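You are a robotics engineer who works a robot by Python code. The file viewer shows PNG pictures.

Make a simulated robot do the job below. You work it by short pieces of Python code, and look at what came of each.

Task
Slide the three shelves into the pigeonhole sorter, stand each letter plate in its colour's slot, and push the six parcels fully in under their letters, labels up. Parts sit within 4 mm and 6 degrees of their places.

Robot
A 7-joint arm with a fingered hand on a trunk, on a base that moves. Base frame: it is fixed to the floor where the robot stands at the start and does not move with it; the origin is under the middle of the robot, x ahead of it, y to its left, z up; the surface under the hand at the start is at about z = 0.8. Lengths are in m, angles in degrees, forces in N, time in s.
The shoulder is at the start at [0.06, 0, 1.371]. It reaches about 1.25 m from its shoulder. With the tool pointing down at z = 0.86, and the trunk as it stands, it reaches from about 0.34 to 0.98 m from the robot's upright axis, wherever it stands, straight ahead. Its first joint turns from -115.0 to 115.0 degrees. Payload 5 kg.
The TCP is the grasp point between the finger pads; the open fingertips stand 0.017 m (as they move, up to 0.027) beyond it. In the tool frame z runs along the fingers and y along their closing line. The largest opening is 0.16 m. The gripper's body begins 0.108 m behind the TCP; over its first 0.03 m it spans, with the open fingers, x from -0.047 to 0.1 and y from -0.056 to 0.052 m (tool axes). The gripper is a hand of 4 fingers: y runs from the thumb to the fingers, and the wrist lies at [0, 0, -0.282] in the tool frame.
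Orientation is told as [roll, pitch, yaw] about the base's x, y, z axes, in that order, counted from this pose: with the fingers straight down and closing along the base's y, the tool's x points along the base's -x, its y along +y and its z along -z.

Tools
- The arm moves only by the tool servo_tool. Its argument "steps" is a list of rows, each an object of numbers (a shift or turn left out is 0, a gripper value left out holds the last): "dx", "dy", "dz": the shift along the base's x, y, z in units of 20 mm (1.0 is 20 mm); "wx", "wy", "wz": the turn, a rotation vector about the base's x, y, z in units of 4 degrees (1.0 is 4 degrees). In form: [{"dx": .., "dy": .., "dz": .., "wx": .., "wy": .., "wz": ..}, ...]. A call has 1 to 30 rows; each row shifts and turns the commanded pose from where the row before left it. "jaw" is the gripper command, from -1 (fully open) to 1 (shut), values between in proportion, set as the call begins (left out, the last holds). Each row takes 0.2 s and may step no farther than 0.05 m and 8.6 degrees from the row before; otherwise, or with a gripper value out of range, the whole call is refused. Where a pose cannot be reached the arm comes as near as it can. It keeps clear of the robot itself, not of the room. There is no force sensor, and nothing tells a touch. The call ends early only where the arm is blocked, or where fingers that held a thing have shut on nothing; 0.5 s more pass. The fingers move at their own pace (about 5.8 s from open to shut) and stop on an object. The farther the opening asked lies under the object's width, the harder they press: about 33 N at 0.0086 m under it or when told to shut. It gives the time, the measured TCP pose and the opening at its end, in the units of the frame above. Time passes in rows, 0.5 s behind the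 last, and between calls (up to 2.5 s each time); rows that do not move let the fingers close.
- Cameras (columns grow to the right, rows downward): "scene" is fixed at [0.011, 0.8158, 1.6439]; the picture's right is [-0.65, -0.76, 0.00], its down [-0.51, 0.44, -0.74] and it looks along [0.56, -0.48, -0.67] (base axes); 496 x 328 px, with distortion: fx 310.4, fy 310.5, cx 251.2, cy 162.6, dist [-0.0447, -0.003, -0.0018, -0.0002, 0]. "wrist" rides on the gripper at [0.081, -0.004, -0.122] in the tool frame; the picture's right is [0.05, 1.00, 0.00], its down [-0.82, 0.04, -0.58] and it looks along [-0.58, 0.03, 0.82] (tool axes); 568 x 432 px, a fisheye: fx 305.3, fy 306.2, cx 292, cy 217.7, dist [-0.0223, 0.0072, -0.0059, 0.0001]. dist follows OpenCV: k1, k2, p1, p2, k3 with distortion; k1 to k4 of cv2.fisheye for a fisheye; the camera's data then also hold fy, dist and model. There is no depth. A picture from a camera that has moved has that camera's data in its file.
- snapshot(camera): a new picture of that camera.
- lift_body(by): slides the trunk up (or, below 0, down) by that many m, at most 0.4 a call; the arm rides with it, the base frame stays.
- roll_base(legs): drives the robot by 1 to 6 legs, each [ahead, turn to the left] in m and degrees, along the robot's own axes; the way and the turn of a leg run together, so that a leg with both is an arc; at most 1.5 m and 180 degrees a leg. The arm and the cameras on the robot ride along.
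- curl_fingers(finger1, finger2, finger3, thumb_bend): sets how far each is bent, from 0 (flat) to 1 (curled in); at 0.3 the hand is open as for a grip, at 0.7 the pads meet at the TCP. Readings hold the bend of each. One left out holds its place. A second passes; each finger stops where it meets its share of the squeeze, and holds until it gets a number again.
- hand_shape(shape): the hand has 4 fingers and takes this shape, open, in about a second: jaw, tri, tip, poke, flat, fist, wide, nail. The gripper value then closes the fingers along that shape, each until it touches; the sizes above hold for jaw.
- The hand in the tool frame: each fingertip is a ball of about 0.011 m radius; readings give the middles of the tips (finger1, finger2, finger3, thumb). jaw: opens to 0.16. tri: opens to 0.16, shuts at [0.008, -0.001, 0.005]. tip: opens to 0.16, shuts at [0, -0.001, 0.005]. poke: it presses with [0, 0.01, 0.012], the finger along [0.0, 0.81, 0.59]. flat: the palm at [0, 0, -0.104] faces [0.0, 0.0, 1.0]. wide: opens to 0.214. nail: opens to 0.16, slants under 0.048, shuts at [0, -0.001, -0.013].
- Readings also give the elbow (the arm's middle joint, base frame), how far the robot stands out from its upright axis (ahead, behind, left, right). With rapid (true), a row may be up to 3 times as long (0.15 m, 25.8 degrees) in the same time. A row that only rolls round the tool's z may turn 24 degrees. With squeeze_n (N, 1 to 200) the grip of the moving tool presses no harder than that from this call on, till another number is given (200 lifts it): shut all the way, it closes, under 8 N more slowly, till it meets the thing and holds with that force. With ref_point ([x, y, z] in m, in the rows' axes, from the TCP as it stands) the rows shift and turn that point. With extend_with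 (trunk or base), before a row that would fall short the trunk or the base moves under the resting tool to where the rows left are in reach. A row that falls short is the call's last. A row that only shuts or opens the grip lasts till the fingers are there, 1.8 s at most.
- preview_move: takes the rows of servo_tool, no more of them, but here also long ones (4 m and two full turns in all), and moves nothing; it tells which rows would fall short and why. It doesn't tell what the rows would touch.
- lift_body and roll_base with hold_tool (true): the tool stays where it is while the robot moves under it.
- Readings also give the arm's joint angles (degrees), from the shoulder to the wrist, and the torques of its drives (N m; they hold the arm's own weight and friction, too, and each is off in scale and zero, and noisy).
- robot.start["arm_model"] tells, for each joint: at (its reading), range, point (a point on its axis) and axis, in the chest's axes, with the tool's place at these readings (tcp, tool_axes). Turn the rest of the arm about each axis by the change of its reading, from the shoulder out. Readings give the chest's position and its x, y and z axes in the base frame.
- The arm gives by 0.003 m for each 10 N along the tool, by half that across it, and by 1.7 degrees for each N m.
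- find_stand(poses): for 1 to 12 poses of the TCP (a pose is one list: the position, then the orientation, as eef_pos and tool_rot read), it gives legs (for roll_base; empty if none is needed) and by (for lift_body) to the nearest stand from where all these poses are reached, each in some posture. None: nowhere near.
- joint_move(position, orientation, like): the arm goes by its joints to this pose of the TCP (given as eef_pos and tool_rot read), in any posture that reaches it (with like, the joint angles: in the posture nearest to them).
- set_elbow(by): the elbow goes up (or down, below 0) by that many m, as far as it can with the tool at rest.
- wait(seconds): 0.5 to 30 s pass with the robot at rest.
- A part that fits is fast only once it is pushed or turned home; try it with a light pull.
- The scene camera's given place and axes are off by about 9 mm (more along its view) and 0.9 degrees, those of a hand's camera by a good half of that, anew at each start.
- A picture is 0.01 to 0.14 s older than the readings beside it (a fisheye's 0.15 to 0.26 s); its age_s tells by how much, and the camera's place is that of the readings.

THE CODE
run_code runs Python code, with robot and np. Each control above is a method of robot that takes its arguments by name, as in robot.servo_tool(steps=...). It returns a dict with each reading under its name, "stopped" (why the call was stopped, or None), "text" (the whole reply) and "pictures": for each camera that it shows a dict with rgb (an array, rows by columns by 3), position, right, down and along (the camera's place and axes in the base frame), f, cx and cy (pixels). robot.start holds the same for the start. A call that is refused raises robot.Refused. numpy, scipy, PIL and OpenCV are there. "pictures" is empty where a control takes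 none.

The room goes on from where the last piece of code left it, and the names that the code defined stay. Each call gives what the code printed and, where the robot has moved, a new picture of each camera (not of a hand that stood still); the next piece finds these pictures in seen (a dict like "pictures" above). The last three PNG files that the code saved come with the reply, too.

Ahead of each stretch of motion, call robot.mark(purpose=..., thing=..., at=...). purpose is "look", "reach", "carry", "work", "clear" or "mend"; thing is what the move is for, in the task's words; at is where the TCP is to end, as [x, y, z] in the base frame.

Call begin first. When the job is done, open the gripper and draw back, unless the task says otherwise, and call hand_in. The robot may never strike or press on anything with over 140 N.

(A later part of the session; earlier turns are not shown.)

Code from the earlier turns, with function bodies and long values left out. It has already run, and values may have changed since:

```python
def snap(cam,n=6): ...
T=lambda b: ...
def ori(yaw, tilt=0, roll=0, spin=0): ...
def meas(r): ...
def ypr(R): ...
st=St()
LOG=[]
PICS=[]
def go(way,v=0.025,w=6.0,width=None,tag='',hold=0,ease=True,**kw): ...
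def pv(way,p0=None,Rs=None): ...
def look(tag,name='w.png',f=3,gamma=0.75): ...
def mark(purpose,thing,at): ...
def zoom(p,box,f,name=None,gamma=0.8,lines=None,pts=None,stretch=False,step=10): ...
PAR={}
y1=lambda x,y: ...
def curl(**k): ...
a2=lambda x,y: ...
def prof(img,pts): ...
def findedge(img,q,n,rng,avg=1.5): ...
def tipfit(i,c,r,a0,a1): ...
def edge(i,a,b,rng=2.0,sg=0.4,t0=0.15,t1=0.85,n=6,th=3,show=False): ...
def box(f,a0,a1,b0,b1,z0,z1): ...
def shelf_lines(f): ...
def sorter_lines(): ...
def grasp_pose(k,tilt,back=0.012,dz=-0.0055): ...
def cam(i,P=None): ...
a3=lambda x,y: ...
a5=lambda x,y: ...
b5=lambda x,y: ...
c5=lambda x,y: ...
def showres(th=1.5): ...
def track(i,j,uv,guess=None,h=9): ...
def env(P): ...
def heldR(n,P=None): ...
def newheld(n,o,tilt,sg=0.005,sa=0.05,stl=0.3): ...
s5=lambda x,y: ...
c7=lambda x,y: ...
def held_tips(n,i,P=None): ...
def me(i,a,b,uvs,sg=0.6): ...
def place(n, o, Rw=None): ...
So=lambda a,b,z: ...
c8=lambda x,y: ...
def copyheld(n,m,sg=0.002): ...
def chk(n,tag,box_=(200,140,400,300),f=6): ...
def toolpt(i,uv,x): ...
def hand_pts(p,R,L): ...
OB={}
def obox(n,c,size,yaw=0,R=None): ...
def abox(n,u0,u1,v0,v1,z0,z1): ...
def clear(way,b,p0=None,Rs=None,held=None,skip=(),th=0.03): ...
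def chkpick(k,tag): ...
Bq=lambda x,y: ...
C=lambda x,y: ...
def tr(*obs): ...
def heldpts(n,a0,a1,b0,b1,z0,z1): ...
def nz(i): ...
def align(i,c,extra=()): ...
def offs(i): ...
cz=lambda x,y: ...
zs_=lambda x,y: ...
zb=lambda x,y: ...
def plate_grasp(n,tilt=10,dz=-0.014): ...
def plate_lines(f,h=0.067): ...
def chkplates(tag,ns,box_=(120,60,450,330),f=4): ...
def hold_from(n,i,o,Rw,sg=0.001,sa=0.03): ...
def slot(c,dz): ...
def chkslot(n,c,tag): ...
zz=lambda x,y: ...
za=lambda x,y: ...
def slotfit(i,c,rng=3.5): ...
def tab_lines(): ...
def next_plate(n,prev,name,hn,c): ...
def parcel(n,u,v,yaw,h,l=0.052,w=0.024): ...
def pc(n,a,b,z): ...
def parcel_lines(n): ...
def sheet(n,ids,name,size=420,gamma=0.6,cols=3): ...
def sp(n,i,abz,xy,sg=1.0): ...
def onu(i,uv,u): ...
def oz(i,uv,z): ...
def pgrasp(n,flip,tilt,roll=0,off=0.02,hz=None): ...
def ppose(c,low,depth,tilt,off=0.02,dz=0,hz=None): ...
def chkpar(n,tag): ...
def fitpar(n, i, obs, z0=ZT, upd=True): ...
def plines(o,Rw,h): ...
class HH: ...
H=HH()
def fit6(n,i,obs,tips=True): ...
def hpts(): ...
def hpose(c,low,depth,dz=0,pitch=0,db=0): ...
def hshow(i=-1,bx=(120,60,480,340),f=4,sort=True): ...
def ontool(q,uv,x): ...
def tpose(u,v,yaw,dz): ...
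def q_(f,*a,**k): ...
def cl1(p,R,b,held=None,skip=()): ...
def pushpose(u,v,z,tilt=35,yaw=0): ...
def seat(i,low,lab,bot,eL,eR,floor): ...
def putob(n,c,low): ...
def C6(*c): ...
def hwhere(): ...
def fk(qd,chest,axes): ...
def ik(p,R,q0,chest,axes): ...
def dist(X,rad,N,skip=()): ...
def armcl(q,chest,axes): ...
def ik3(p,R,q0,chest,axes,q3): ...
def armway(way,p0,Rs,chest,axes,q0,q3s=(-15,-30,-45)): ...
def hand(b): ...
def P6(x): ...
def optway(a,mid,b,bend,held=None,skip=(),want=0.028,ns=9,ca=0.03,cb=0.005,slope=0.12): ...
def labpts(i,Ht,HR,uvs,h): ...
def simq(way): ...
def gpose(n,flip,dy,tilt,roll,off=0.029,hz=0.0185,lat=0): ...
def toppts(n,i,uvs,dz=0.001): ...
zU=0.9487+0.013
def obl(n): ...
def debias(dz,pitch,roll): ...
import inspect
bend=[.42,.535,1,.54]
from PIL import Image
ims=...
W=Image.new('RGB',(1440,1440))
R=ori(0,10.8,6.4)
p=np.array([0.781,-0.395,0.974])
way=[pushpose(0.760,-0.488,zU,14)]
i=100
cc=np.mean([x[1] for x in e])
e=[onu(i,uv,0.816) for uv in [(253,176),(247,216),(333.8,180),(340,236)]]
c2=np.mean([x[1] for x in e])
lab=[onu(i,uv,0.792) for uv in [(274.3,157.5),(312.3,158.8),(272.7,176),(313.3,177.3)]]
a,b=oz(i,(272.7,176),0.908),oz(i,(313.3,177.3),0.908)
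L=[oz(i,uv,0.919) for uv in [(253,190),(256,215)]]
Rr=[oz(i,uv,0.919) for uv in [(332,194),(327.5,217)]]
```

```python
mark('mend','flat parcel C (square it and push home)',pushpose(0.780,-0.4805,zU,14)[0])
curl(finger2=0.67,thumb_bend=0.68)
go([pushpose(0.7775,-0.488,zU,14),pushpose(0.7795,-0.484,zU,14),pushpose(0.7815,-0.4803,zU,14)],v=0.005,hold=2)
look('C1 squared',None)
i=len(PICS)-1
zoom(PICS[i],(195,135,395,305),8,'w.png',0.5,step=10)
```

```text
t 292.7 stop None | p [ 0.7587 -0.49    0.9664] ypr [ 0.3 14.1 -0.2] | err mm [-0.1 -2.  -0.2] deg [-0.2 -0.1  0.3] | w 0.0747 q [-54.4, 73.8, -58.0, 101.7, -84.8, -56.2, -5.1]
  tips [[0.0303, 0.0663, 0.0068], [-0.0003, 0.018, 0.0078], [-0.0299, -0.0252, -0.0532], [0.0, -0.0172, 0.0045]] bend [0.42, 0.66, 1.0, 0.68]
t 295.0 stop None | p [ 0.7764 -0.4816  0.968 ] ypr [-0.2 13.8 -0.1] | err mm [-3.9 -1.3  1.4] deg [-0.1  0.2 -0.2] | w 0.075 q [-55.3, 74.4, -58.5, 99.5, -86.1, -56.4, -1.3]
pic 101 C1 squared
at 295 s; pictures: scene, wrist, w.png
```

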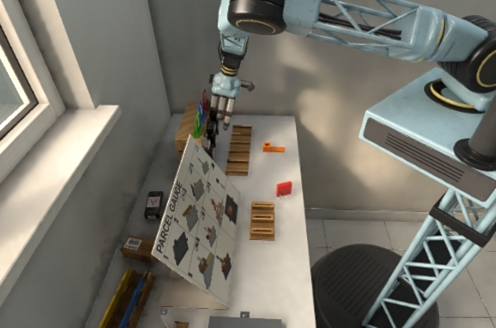

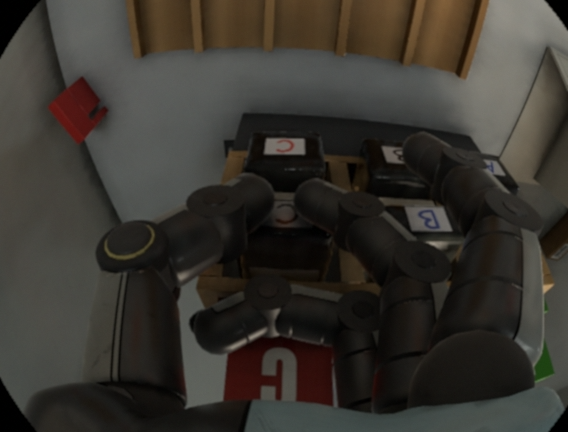

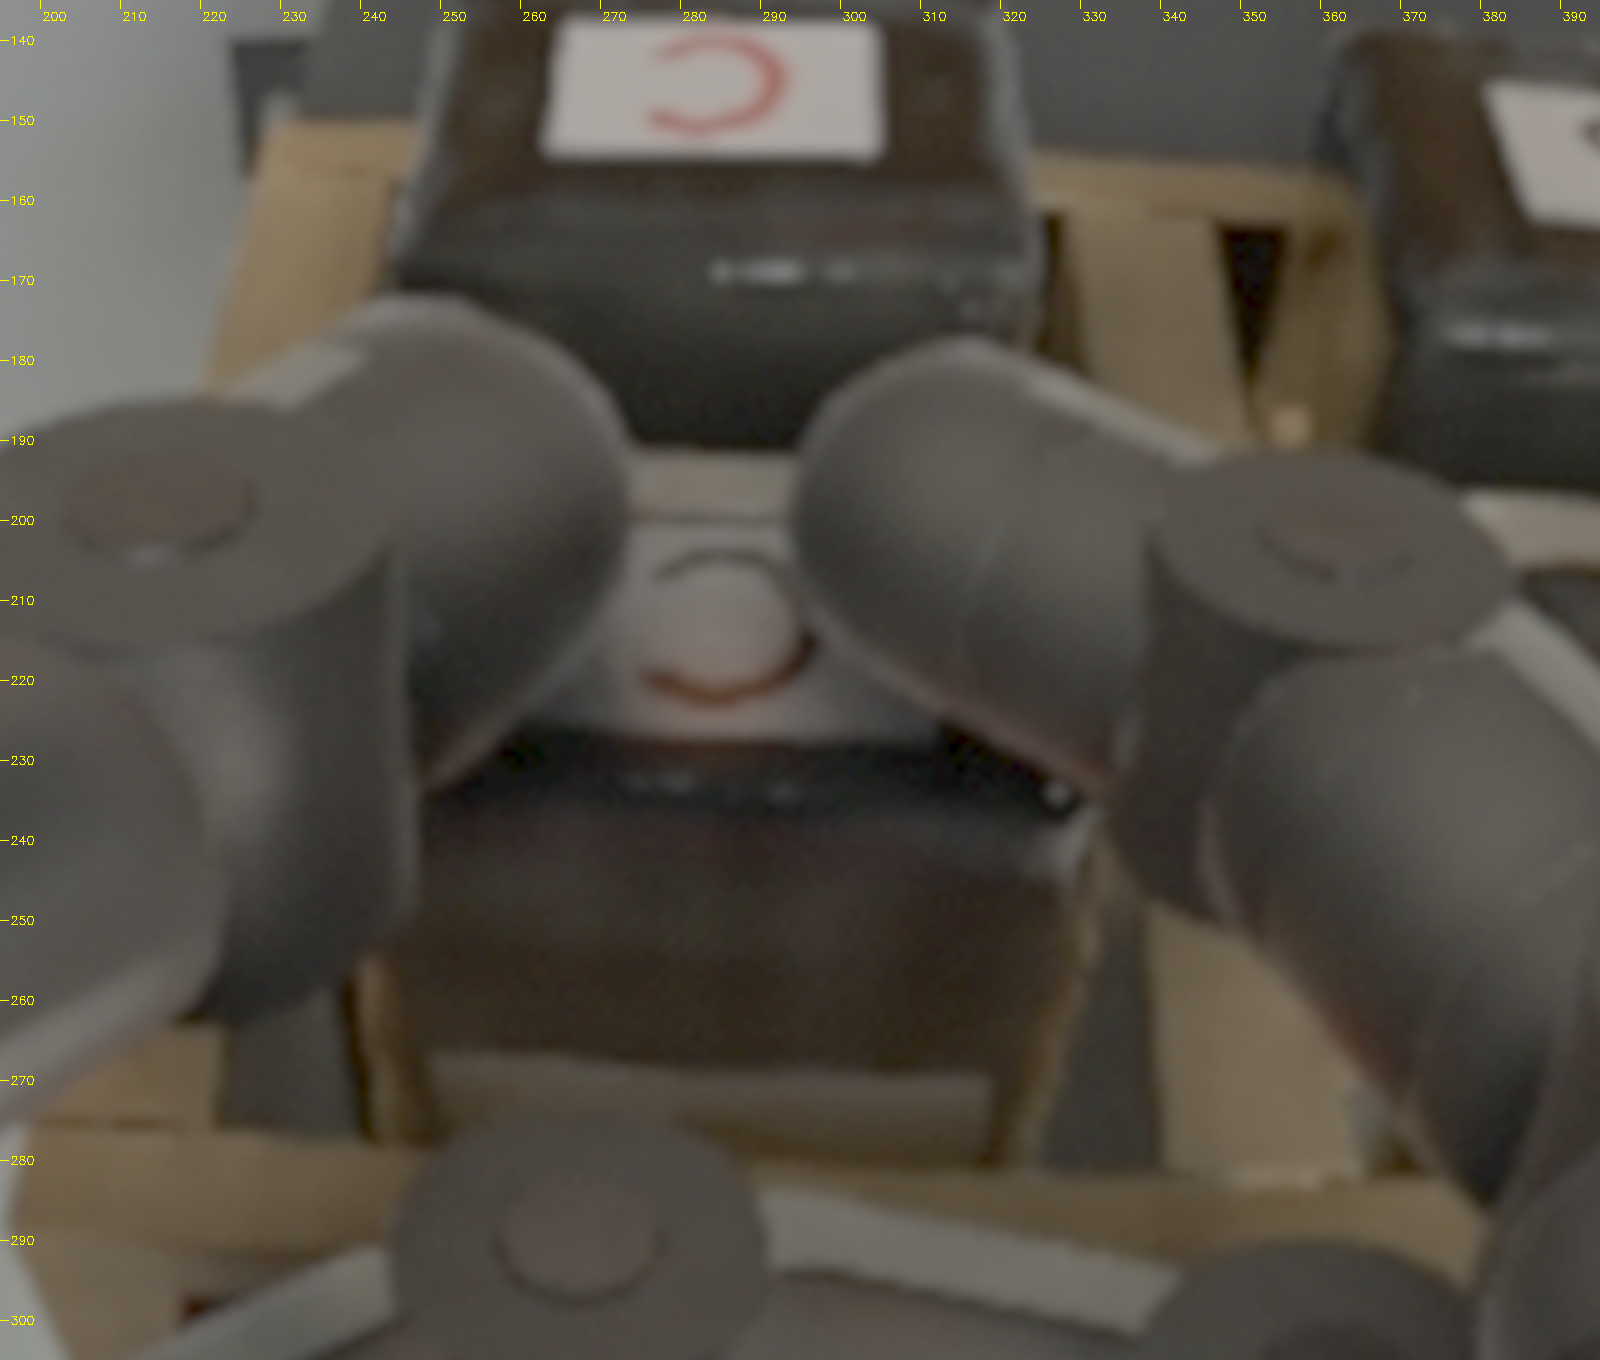

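```python
i=101
e=[onu(i,uv,0.816) for uv in [(223,264),(221.7,275),(338,251),(340.3,279)]]
cc=np.mean([x[1] for x in e]); print(np.array(e),cc)
tl=[oz(i,uv,0.9745) for uv in [(248,266.3),(319,269.5)]]; print(tl, np.mean(tl,0)[1]-cc)
lab=[onu(i,uv,0.791) for uv in [(259.5,226),(312,228.2)]]; print(lab,np.mean(lab,0)[1]-cc)
L=[oz(i,uv,0.9725) for uv in [(239,257),(242,277)]]; Rr=[oz(i,uv,0.9725) for uv in [(330.5,260),(324,280)]]
print(np.array(L),np.array(Rr),(np.array(L)+np.array(Rr))[:,1]/2-cc)
print(st.last['elbow'],st.last['chest position'],st.last['trunk travel left (down, up)'],st.last['robot x, y, heading'],st.last['stands out'])
print(T(np.array(st.last['elbow'])),T(np.array(st.last['chest position'])))
import dis
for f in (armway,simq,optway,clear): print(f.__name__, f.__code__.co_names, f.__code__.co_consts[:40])
```

```text
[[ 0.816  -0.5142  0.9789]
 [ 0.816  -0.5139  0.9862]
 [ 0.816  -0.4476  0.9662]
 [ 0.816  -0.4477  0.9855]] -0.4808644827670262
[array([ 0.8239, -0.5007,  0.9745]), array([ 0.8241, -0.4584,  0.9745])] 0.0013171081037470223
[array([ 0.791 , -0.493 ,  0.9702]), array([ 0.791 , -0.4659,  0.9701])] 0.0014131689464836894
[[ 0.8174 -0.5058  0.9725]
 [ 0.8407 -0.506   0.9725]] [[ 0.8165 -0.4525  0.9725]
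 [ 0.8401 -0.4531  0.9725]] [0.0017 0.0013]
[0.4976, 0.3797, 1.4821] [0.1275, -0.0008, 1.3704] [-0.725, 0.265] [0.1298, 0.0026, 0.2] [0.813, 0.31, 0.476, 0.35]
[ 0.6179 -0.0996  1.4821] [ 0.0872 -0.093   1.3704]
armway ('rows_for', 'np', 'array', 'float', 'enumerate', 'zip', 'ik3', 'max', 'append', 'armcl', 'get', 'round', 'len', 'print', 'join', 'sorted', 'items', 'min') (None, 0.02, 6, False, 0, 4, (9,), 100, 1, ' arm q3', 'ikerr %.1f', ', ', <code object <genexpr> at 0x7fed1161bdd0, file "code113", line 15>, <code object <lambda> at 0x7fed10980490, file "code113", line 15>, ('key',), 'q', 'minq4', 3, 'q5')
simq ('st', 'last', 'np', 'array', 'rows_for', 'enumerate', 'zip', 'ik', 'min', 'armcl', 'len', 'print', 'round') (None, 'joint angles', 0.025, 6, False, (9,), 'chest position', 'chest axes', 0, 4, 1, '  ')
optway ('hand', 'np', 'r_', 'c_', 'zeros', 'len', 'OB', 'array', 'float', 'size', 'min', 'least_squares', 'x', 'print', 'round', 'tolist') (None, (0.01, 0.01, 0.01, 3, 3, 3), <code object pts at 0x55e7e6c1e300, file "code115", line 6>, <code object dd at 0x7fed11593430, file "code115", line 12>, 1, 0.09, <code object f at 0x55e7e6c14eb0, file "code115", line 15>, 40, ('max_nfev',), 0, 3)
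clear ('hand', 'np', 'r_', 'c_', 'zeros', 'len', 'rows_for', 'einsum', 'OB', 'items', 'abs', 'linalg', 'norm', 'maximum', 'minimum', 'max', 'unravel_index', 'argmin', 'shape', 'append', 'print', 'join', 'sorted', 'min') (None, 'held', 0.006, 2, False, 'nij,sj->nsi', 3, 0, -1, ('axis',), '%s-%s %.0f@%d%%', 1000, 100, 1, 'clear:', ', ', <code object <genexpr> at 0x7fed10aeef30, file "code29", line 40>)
at 295 s; pictures: none, as the robot has not moved
```

```python
pg,Rg=gpose('A2',0,0,12,4.5,off=0.031,hz=0.0182); print(pg,ypr(Rg))
bendc=[.42,.67,1,.68]
a6=[0.750,-0.478,0.975,0,14,0]
b6=[pg[0]-0.003,pg[1]-0.012,pg[2]+0.038,-82,12,8]
mid=[[0.745,-0.42,1.07,-20,14,0],[0.81,-0.34,1.12,-50,14,0],[0.905,-0.275,1.10,-75,14,3],[0.955,-0.235,1.0,-83,12,8],[0.968,-0.18,0.905,-82,12,9]]
r=optway(a6,mid,b6,bendc,skip=(),want=0.03,ca=0.02,cb=0.015)
print(r)
```

```text
[ 0.9762 -0.1077  0.8251] [-82.6803  12.       4.5   ]
[[0.75, -0.478, 0.975, 0.0, 14.0, 0.0], [0.757, -0.414, 1.07, -19.938, 12.66, 2.652], [0.806, -0.345, 1.126, -43.169, 12.035, 4.067], [0.889, -0.28, 1.102, -64.644, 12.669, 3.931], [0.938, -0.224, 1.016, -75.914, 12.071, 6.318], [0.96, -0.175, 0.928, -79.971, 12.024, 7.773], [0.973, -0.12, 0.863, -82.0, 12.0, 8.0]]
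[[  0.75    -0.478    0.975    0.      14.       0.    ]
 [  0.7572  -0.4142   1.0698 -19.9383  12.66     2.6522]
 [  0.8064  -0.3447   1.1263 -43.1693  12.0351   4.0672]
 [  0.8893  -0.2799   1.1017 -64.6439  12.6691   3.9308]
 [  0.9375  -0.2243   1.0158 -75.9144  12.0714   6.3184]
 [  0.9596  -0.1747   0.9279 -79.9715  12.0238   7.7728]
 [  0.9732  -0.1197   0.8631 -82.      12.       8.    ]]
at 295 s; pictures: none, as the robot has not moved
```

```python
way=[P6(x) for x in r]
clear(way,bendc,th=0.04); clear(way,bend,th=0.04)
simq(way)
pv(way)
```

```text
clear: C1-f2.nail -6@0%, tab3-f2.nail 5@0%, top-f3.2.0 8@0%, slots-f3.2.0 11@0%, B2-f2.2.0 12@0%, A2-th.nail 16@100%, qC-f3.2.0 18@0%, shelves-f2.nail 21@0%, div1-f3.1.2 21@0%, wallB-f1.2.0 22@100%, qB-f3.1.0 23@0%, div0-th.nail 25@0%, C2-f2.nail 26@0%, qA-f1.nail 28@31%, sill-wrist 28@100%, board-th.1.0 29@69%, tab2-f2.2.2 32@0%, div3-th.nail 33@69%, B1-f1.nail 33@0%, back-th.nail 33@69%
clear: B2-f2.2.5 -0@0%, top-f3.2.0 8@0%, C1-th.3.0 8@0%, slots-f3.2.0 11@0%, tab2-f2.nail 11@0%, qA-th.nail 13@56%, qC-f3.2.0 18@0%, board-th.1.0 19@70%, tab3-th.3.0 20@0%, shelves-f2.nail 21@0%, div1-f2.nail 21@0%, div0-th.nail 22@0%, wallB-f1.2.0 22@100%, qB-f3.1.0 23@0%, A2-th.3.0 24@100%, div3-th.nail 25@70%, back-th.nail 26@70%, B1-f2.nail 27@0%, sill-wrist 28@100%, C2-f2.3.0 34@0%, table-th.nail 38@100%
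   0 [-55.  75. -58.  99. -86. -56.  -1.] 0.0
   4 [-60.  65. -58. 107. -92. -52.  11.] 0.0
   8 [ -66.   56.  -57.  108. -106.  -46.   45.] 0.0
   12 [ -71.   55.  -55.  101. -119.  -43.   85.] 0.0
   16 [ -73.   62.  -53.   91. -124.  -44.  115.] 0.0
   20 [ -74.   71.  -51.   83. -121.  -43.  130.] 0.0
   24 [ -76.   79.  -50.   77. -119.  -41.  139.] 0.0
   27 [ -77.   84.  -48.   70. -120.  -41.  148.] 0.0
(0.0339, 'sill-wr', 27)
every row is in reach
fingertips at the last pose, as now bent (base frame): [[0.774, 0.694, 0.86], [0.768, 0.636, 0.86], [0.753, 0.585, 0.918], [0.748, 0.608, 0.857]]
at 295 s; pictures: scene, wrist
```

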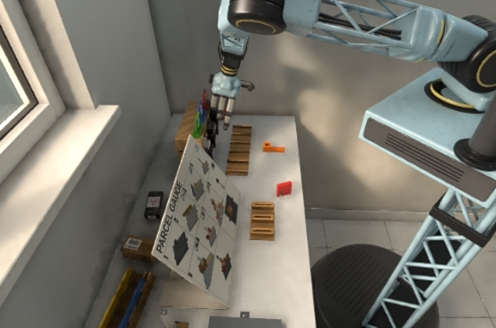

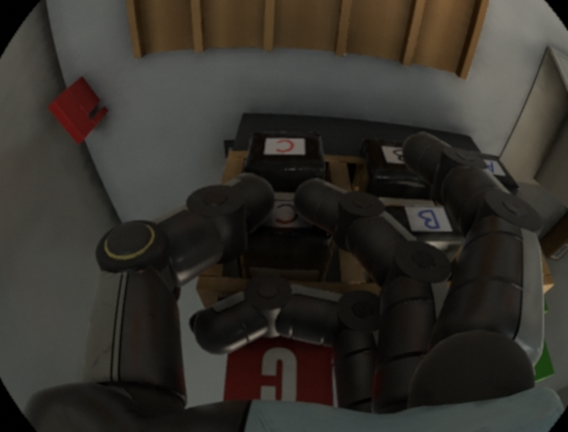

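```python
am=robot.start['arm_model']
print([j['range'] for j in am['joints']] if 'joints' in am else am.keys())
simq(way+[(pg,Rg)])
pv(way+[(pg,Rg)])
print(H)
```

```text
dict_keys(['at', 'range', 'point', 'axis', 'slides', 'tcp', 'tool_axes'])
   0 [-55.  75. -58.  99. -86. -56.  -1.] 0.0
   4 [-60.  65. -58. 107. -92. -52.  12.] 0.0
   8 [ -67.   55.  -57.  108. -107.  -45.   47.] 0.0
   12 [ -72.   55.  -54.  100. -120.  -43.   88.] 0.0
   16 [ -74.   63.  -53.   90. -124.  -44.  116.] 0.0
   20 [ -75.   72.  -51.   83. -121.  -43.  130.] 0.0
   24 [ -76.   80.  -49.   76. -119.  -41.  140.] 0.0
   28 [ -75.   89.  -49.   62. -124.  -45.  155.] 0.0
(0.0323, 'sill-wr', 27)
every row is in reach
fingertips at the last pose, as now bent (base frame): [[0.768, 0.704, 0.817], [0.761, 0.646, 0.821], [0.748, 0.599, 0.881], [0.741, 0.618, 0.82]]
<HH object at 0x7fed10d51940>
at 295 s; pictures: scene, wrist
```

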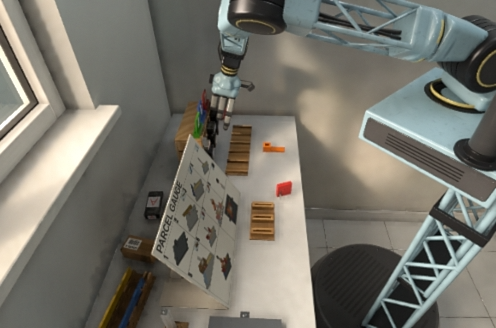

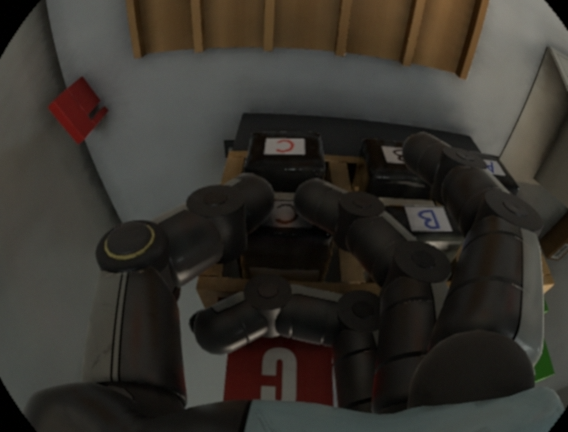

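```python
print(am['range'])
mark('reach','flat parcel A',pg)
go(way[:6],v=0.024,w=5,hold=1)
curl(finger2=0.535,thumb_bend=0.54)
look('A2 approach',None)
i=len(PICS)-1
zoom(PICS[i],(140,20,440,260),5,'w.png',0.7,lines=parcel_lines('A2'),step=10)
zoom(snap('scene') if False else robot.snapshot(camera='scene')['pictures']['scene'],(60,60,300,290),5,'s.png',0.8,step=20)
```

```text
[[-112.0, 112.0], [-18.0, 155.0], [-147.0, 147.0], [2.0, 147.0], [-164.0, 164.0], [-115.0, 115.0], [-172.0, 172.0]]
t 300.8 stop None | p [ 0.9622 -0.1748  0.9277] ypr [-80.   12.3   7.6] | err mm [ 2.6 -0.1 -0.2] deg [-0.3  0.1 -0.1] | w 0.0739 q [-82.0, 88.2, -67.1, 77.3, -99.9, -54.0, 132.2]
t 302.0 stop None | p [ 0.9623 -0.1748  0.9279] ypr [-80.1  12.2   7.6] | err mm [ 2.7 -0.1 -0. ] deg [-0.2  0.1 -0.1] | w 0.1004 q [-82.0, 88.2, -67.1, 77.3, -99.8, -53.9, 132.1]
  tips [[0.0303, 0.0663, 0.0068], [-0.0003, 0.0442, 0.006], [-0.0299, -0.0252, -0.0532], [-0.0006, -0.0445, 0.0038]] bend [0.42, 0.53, 1.0, 0.54]
pic 102 A2 approach
at 302 s; pictures: scene, wrist, w.png, s.png
```

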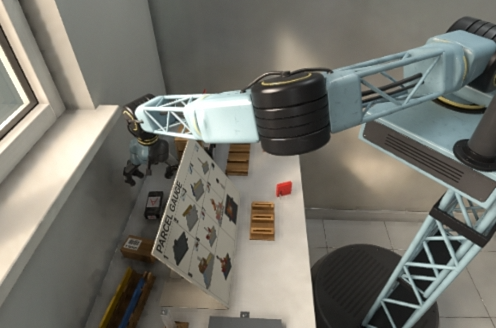

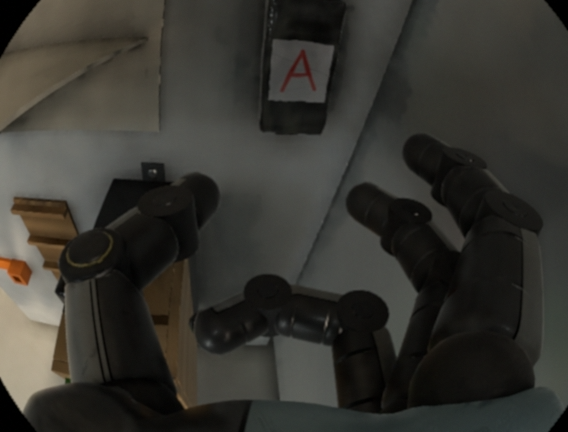

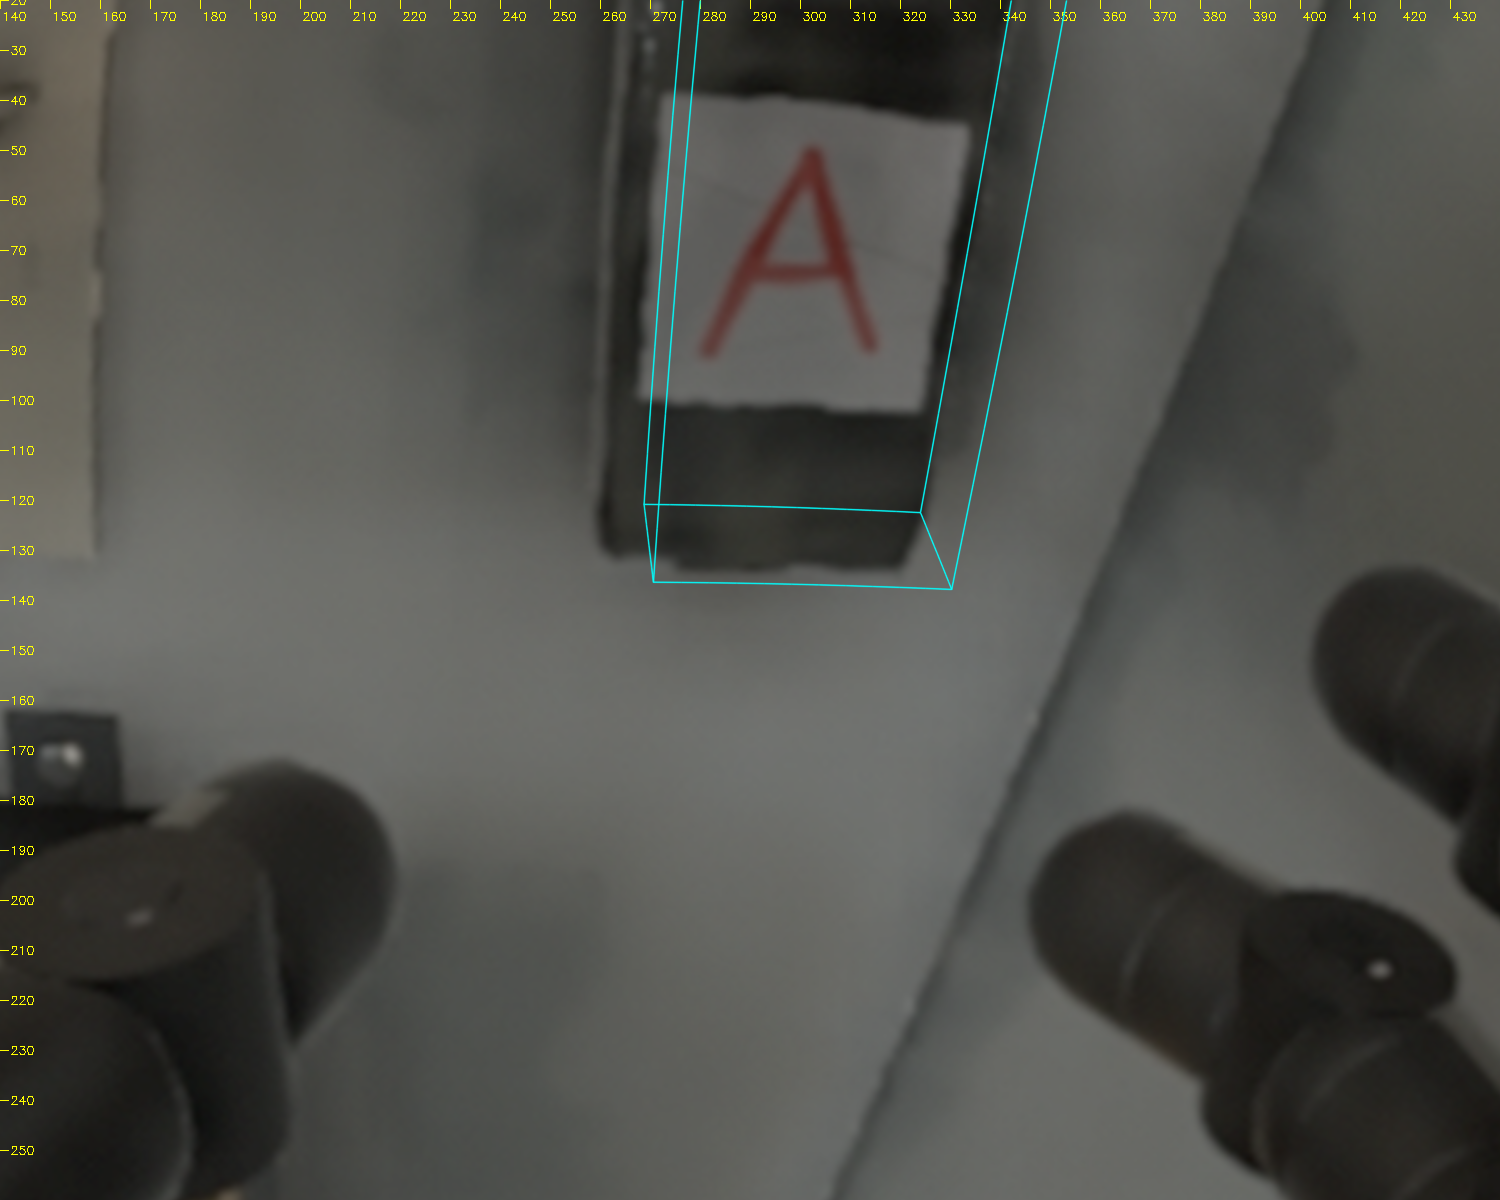

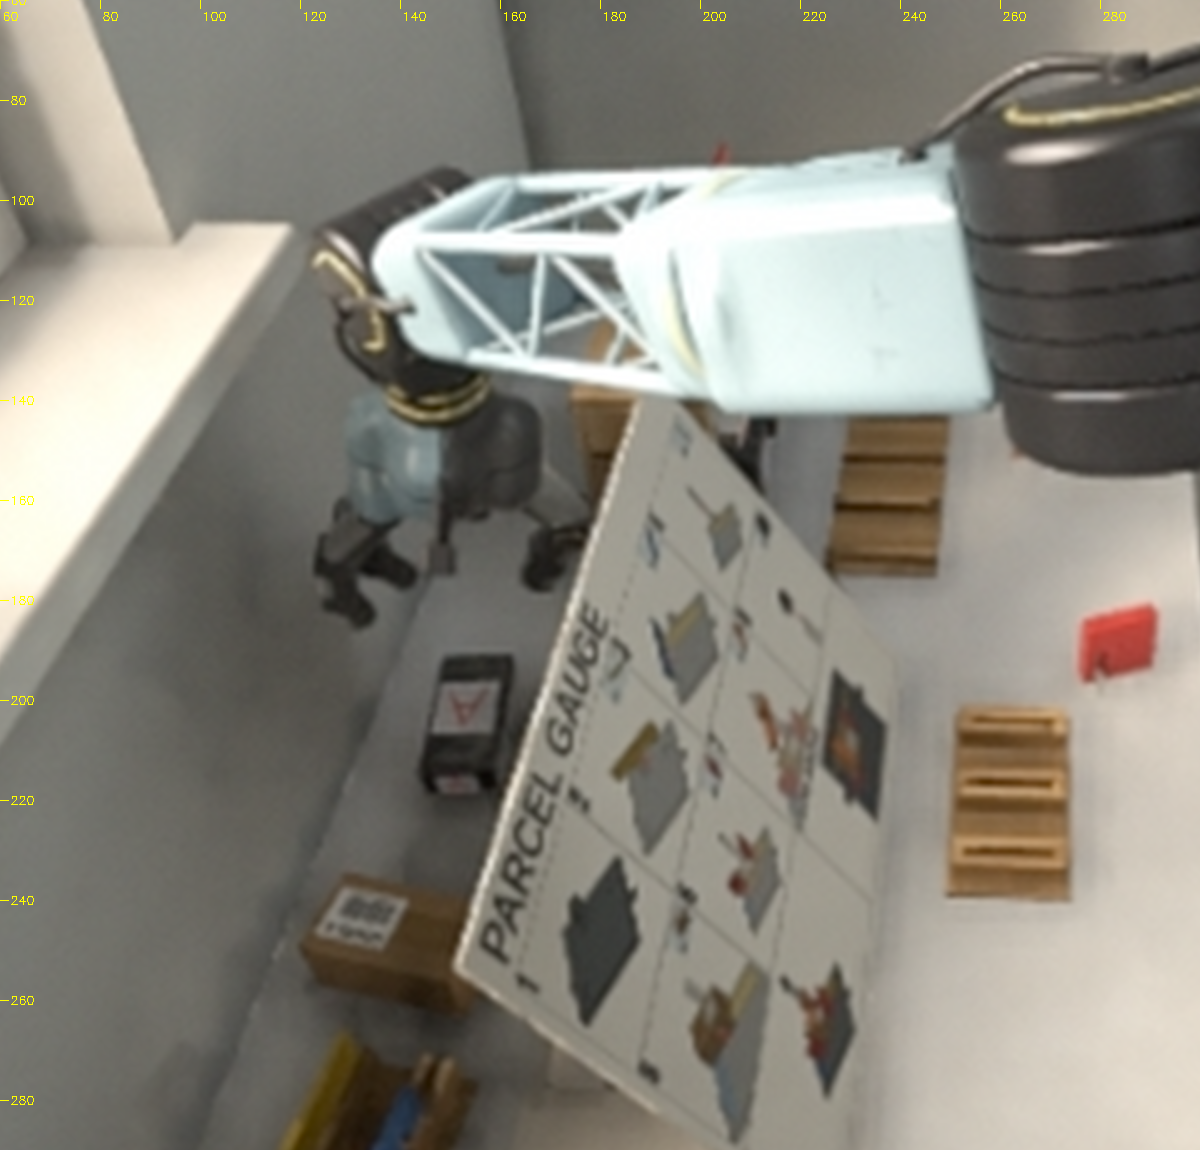

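```python
i=102
print('wall/table edge',np.array([oz(i,uv,0.801) for uv in [(403,22),(378,90),(348,162),(322,222),(308,255)]]))
print('bracket screw',oz(i,(152,172),0.805),'corner',oz(i,(163.5,163.5),0.803),oz(i,(164.5,182),0.803))
print('prop corner',oz(i,(159,131),0.803),oz(i,(161.5,25),0.803))
tl=np.array([oz(i,uv,0.827) for uv in [(272.3,38.5),(333.5,45),(267.5,100),(324,102.5)]]); print(tl,tl.mean(0))
print('front',[oz(i,uv,0.825) for uv in [(260,131),(321.5,133.5)]])
S=robot.snapshot(camera='scene')['pictures']['scene']
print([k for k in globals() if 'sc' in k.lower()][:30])
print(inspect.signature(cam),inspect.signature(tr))
```

```text
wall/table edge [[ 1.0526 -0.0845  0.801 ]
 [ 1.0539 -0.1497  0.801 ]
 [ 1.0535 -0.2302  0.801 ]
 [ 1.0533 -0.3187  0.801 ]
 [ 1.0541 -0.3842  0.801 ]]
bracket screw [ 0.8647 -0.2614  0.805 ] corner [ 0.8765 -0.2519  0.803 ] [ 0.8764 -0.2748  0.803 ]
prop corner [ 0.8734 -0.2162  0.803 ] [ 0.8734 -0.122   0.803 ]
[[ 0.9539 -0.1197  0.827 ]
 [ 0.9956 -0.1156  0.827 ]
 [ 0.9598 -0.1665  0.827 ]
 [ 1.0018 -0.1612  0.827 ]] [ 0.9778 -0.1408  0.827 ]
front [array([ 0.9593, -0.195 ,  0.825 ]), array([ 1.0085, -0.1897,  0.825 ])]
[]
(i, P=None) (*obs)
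at 302 s; pictures: none, as the robot has not moved
```

```python
L=sorter_lines(); print(type(L),np.array(L[0]).shape)
ln=[np.array([[1.073,-0.7504,0.78],[1.073,-0.7504,1.2]]),np.array([[1.0535,-0.7504,0.801],[1.0535,-0.7504,1.2]]),np.array([[1.0535,-0.73,0.801],[1.0535,0,0.801]]),np.array([[1.0535,-0.73,0.801],[0.5,-0.73,0.801]])]
zoom(PICS[102],(220,250,360,420),7,'w.png',0.7,lines=ln,step=10)
ln2=ln[:2]+[np.array([[1.0535,-0.73,0.801],[1.0535,0.5,0.801]]),np.array([[1.013,-0.196,1.188],[1.013,0.5,1.188]]),np.array([[1.013,-0.196,1.155],[1.013,0.5,1.155]]),np.array([[1.013,-0.196,1.188],[1.073,-0.196,1.188]])]
p,R=meas(st.last) if len(inspect.signature(meas).parameters) else meas()
wr=p+R@np.array([0,0,-0.282]); print(wr)
ln2+= [np.array([wr,p]),np.array([wr,wr+[0.05,0,0]])]
print(PICS[102].keys(),S.keys())
try: zoom(S,(60,20,260,290),5,'s.png',0.8,lines=ln2,step=20)
except Exception as e: print(e)
```

```text
<class 'list'> (2, 3)
[ 0.916  -0.1224  1.2011]
dict_keys(['position', 'right', 'down', 'along', 'f', 'cx', 'cy', 'fy', 'dist', 'model', 'age_s', 'rgb', 'tp', 'tR', 'cp', 'cR', 'tips', 'tag', 'q', 'fp', 'fR']) dict_keys(['position', 'right', 'down', 'along', 'f', 'cx', 'cy', 'fy', 'dist', 'model', 'age_s', 'rgb'])
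at 302 s; pictures: w.png, s.png
```

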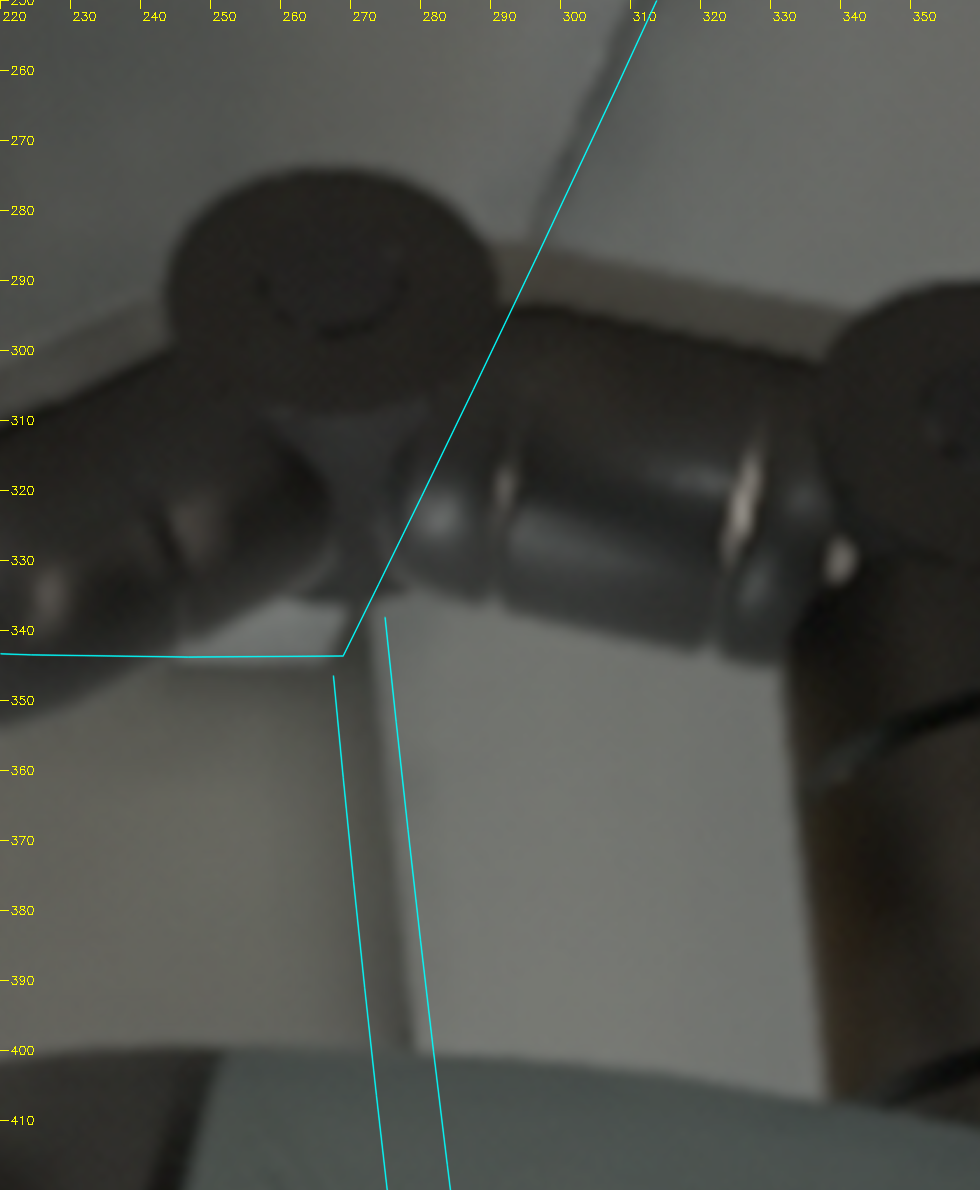

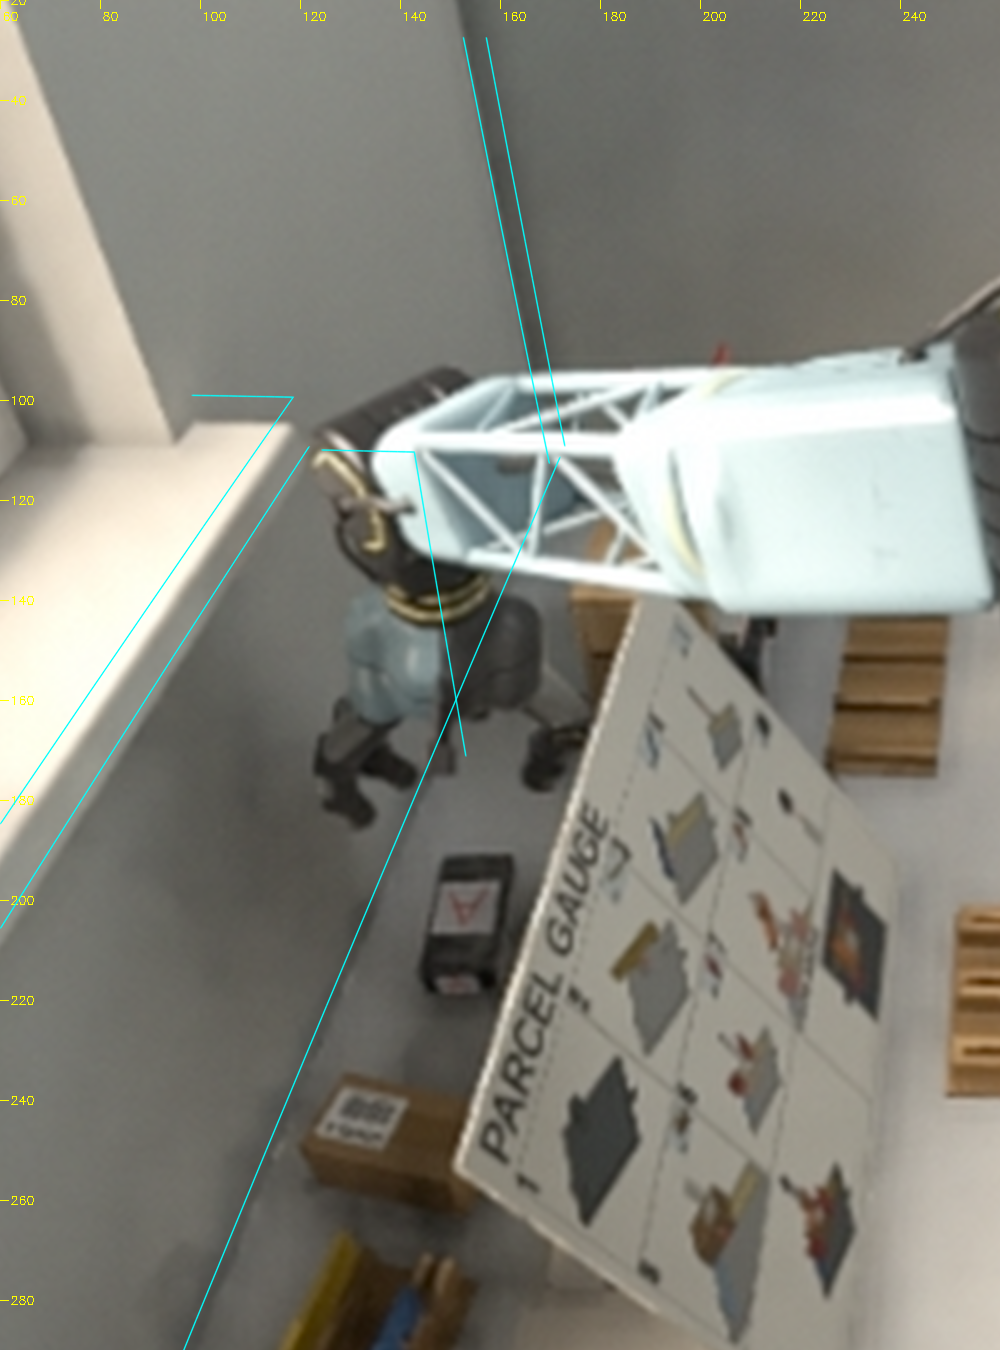

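```python
PAR['A2_u']=0.9778; PAR['A2_v']=-0.1403; PAR['A2_y']=np.radians(-82.6); PAR['A2_l']=0.0533
c,h,Rr=OB['A2']; OB['A2']=(np.array([0.9778,-0.1403,c[2]]),h,Rr)
pg,Rg=gpose('A2',0,0,12,4.5,off=0.031,hz=0.0182); print(pg,ypr(Rg))
hov=(pg+[-0.003,-0.003,0.038],ori(-82.3,12,7))
clear([hov,(pg,Rg)],bend,th=0.035); simq([hov,(pg,Rg)])
go([hov],v=0.018,w=4,hold=2)
look('A2 hover',None); i=len(PICS)-1
zoom(cam(i),(190,80,400,280),7,'w.png',0.55,lines=parcel_lines('A2'),step=10)
zoom(cam(i),(190,80,400,280),7,'w2.png',0.5,step=10)
```

```text
[ 0.9732 -0.1084  0.8251] [-82.6  12.    4.5]
clear: table-th.nail 2@100%, A2-f2.3.0 8@95%, wallB-f1.2.0 20@100%, sill-wrist 25@81%
   0 [-82.  88. -67.  78. -99. -54. 131.] 0.0
   4 [ -84.   93.  -66.   71. -101.  -53.  143.] 0.0
   6 [ -81.   97.  -66.   64. -103.  -55.  148.] 0.0
(0.0261, 'board-fore', 6)
t 303.9 stop None | p [ 0.9708 -0.1127  0.8657] ypr [-82.3  12.3   6.9] | err mm [ 0.6 -1.3  2.6] deg [-0.3  0.  -0. ] | w 0.1005 q [-83.8, 93.6, -66.2, 70.2, -101.1, -53.4, 143.7]
pic 103 A2 hover
at 304 s; pictures: scene, wrist, w.png, w2.png
```

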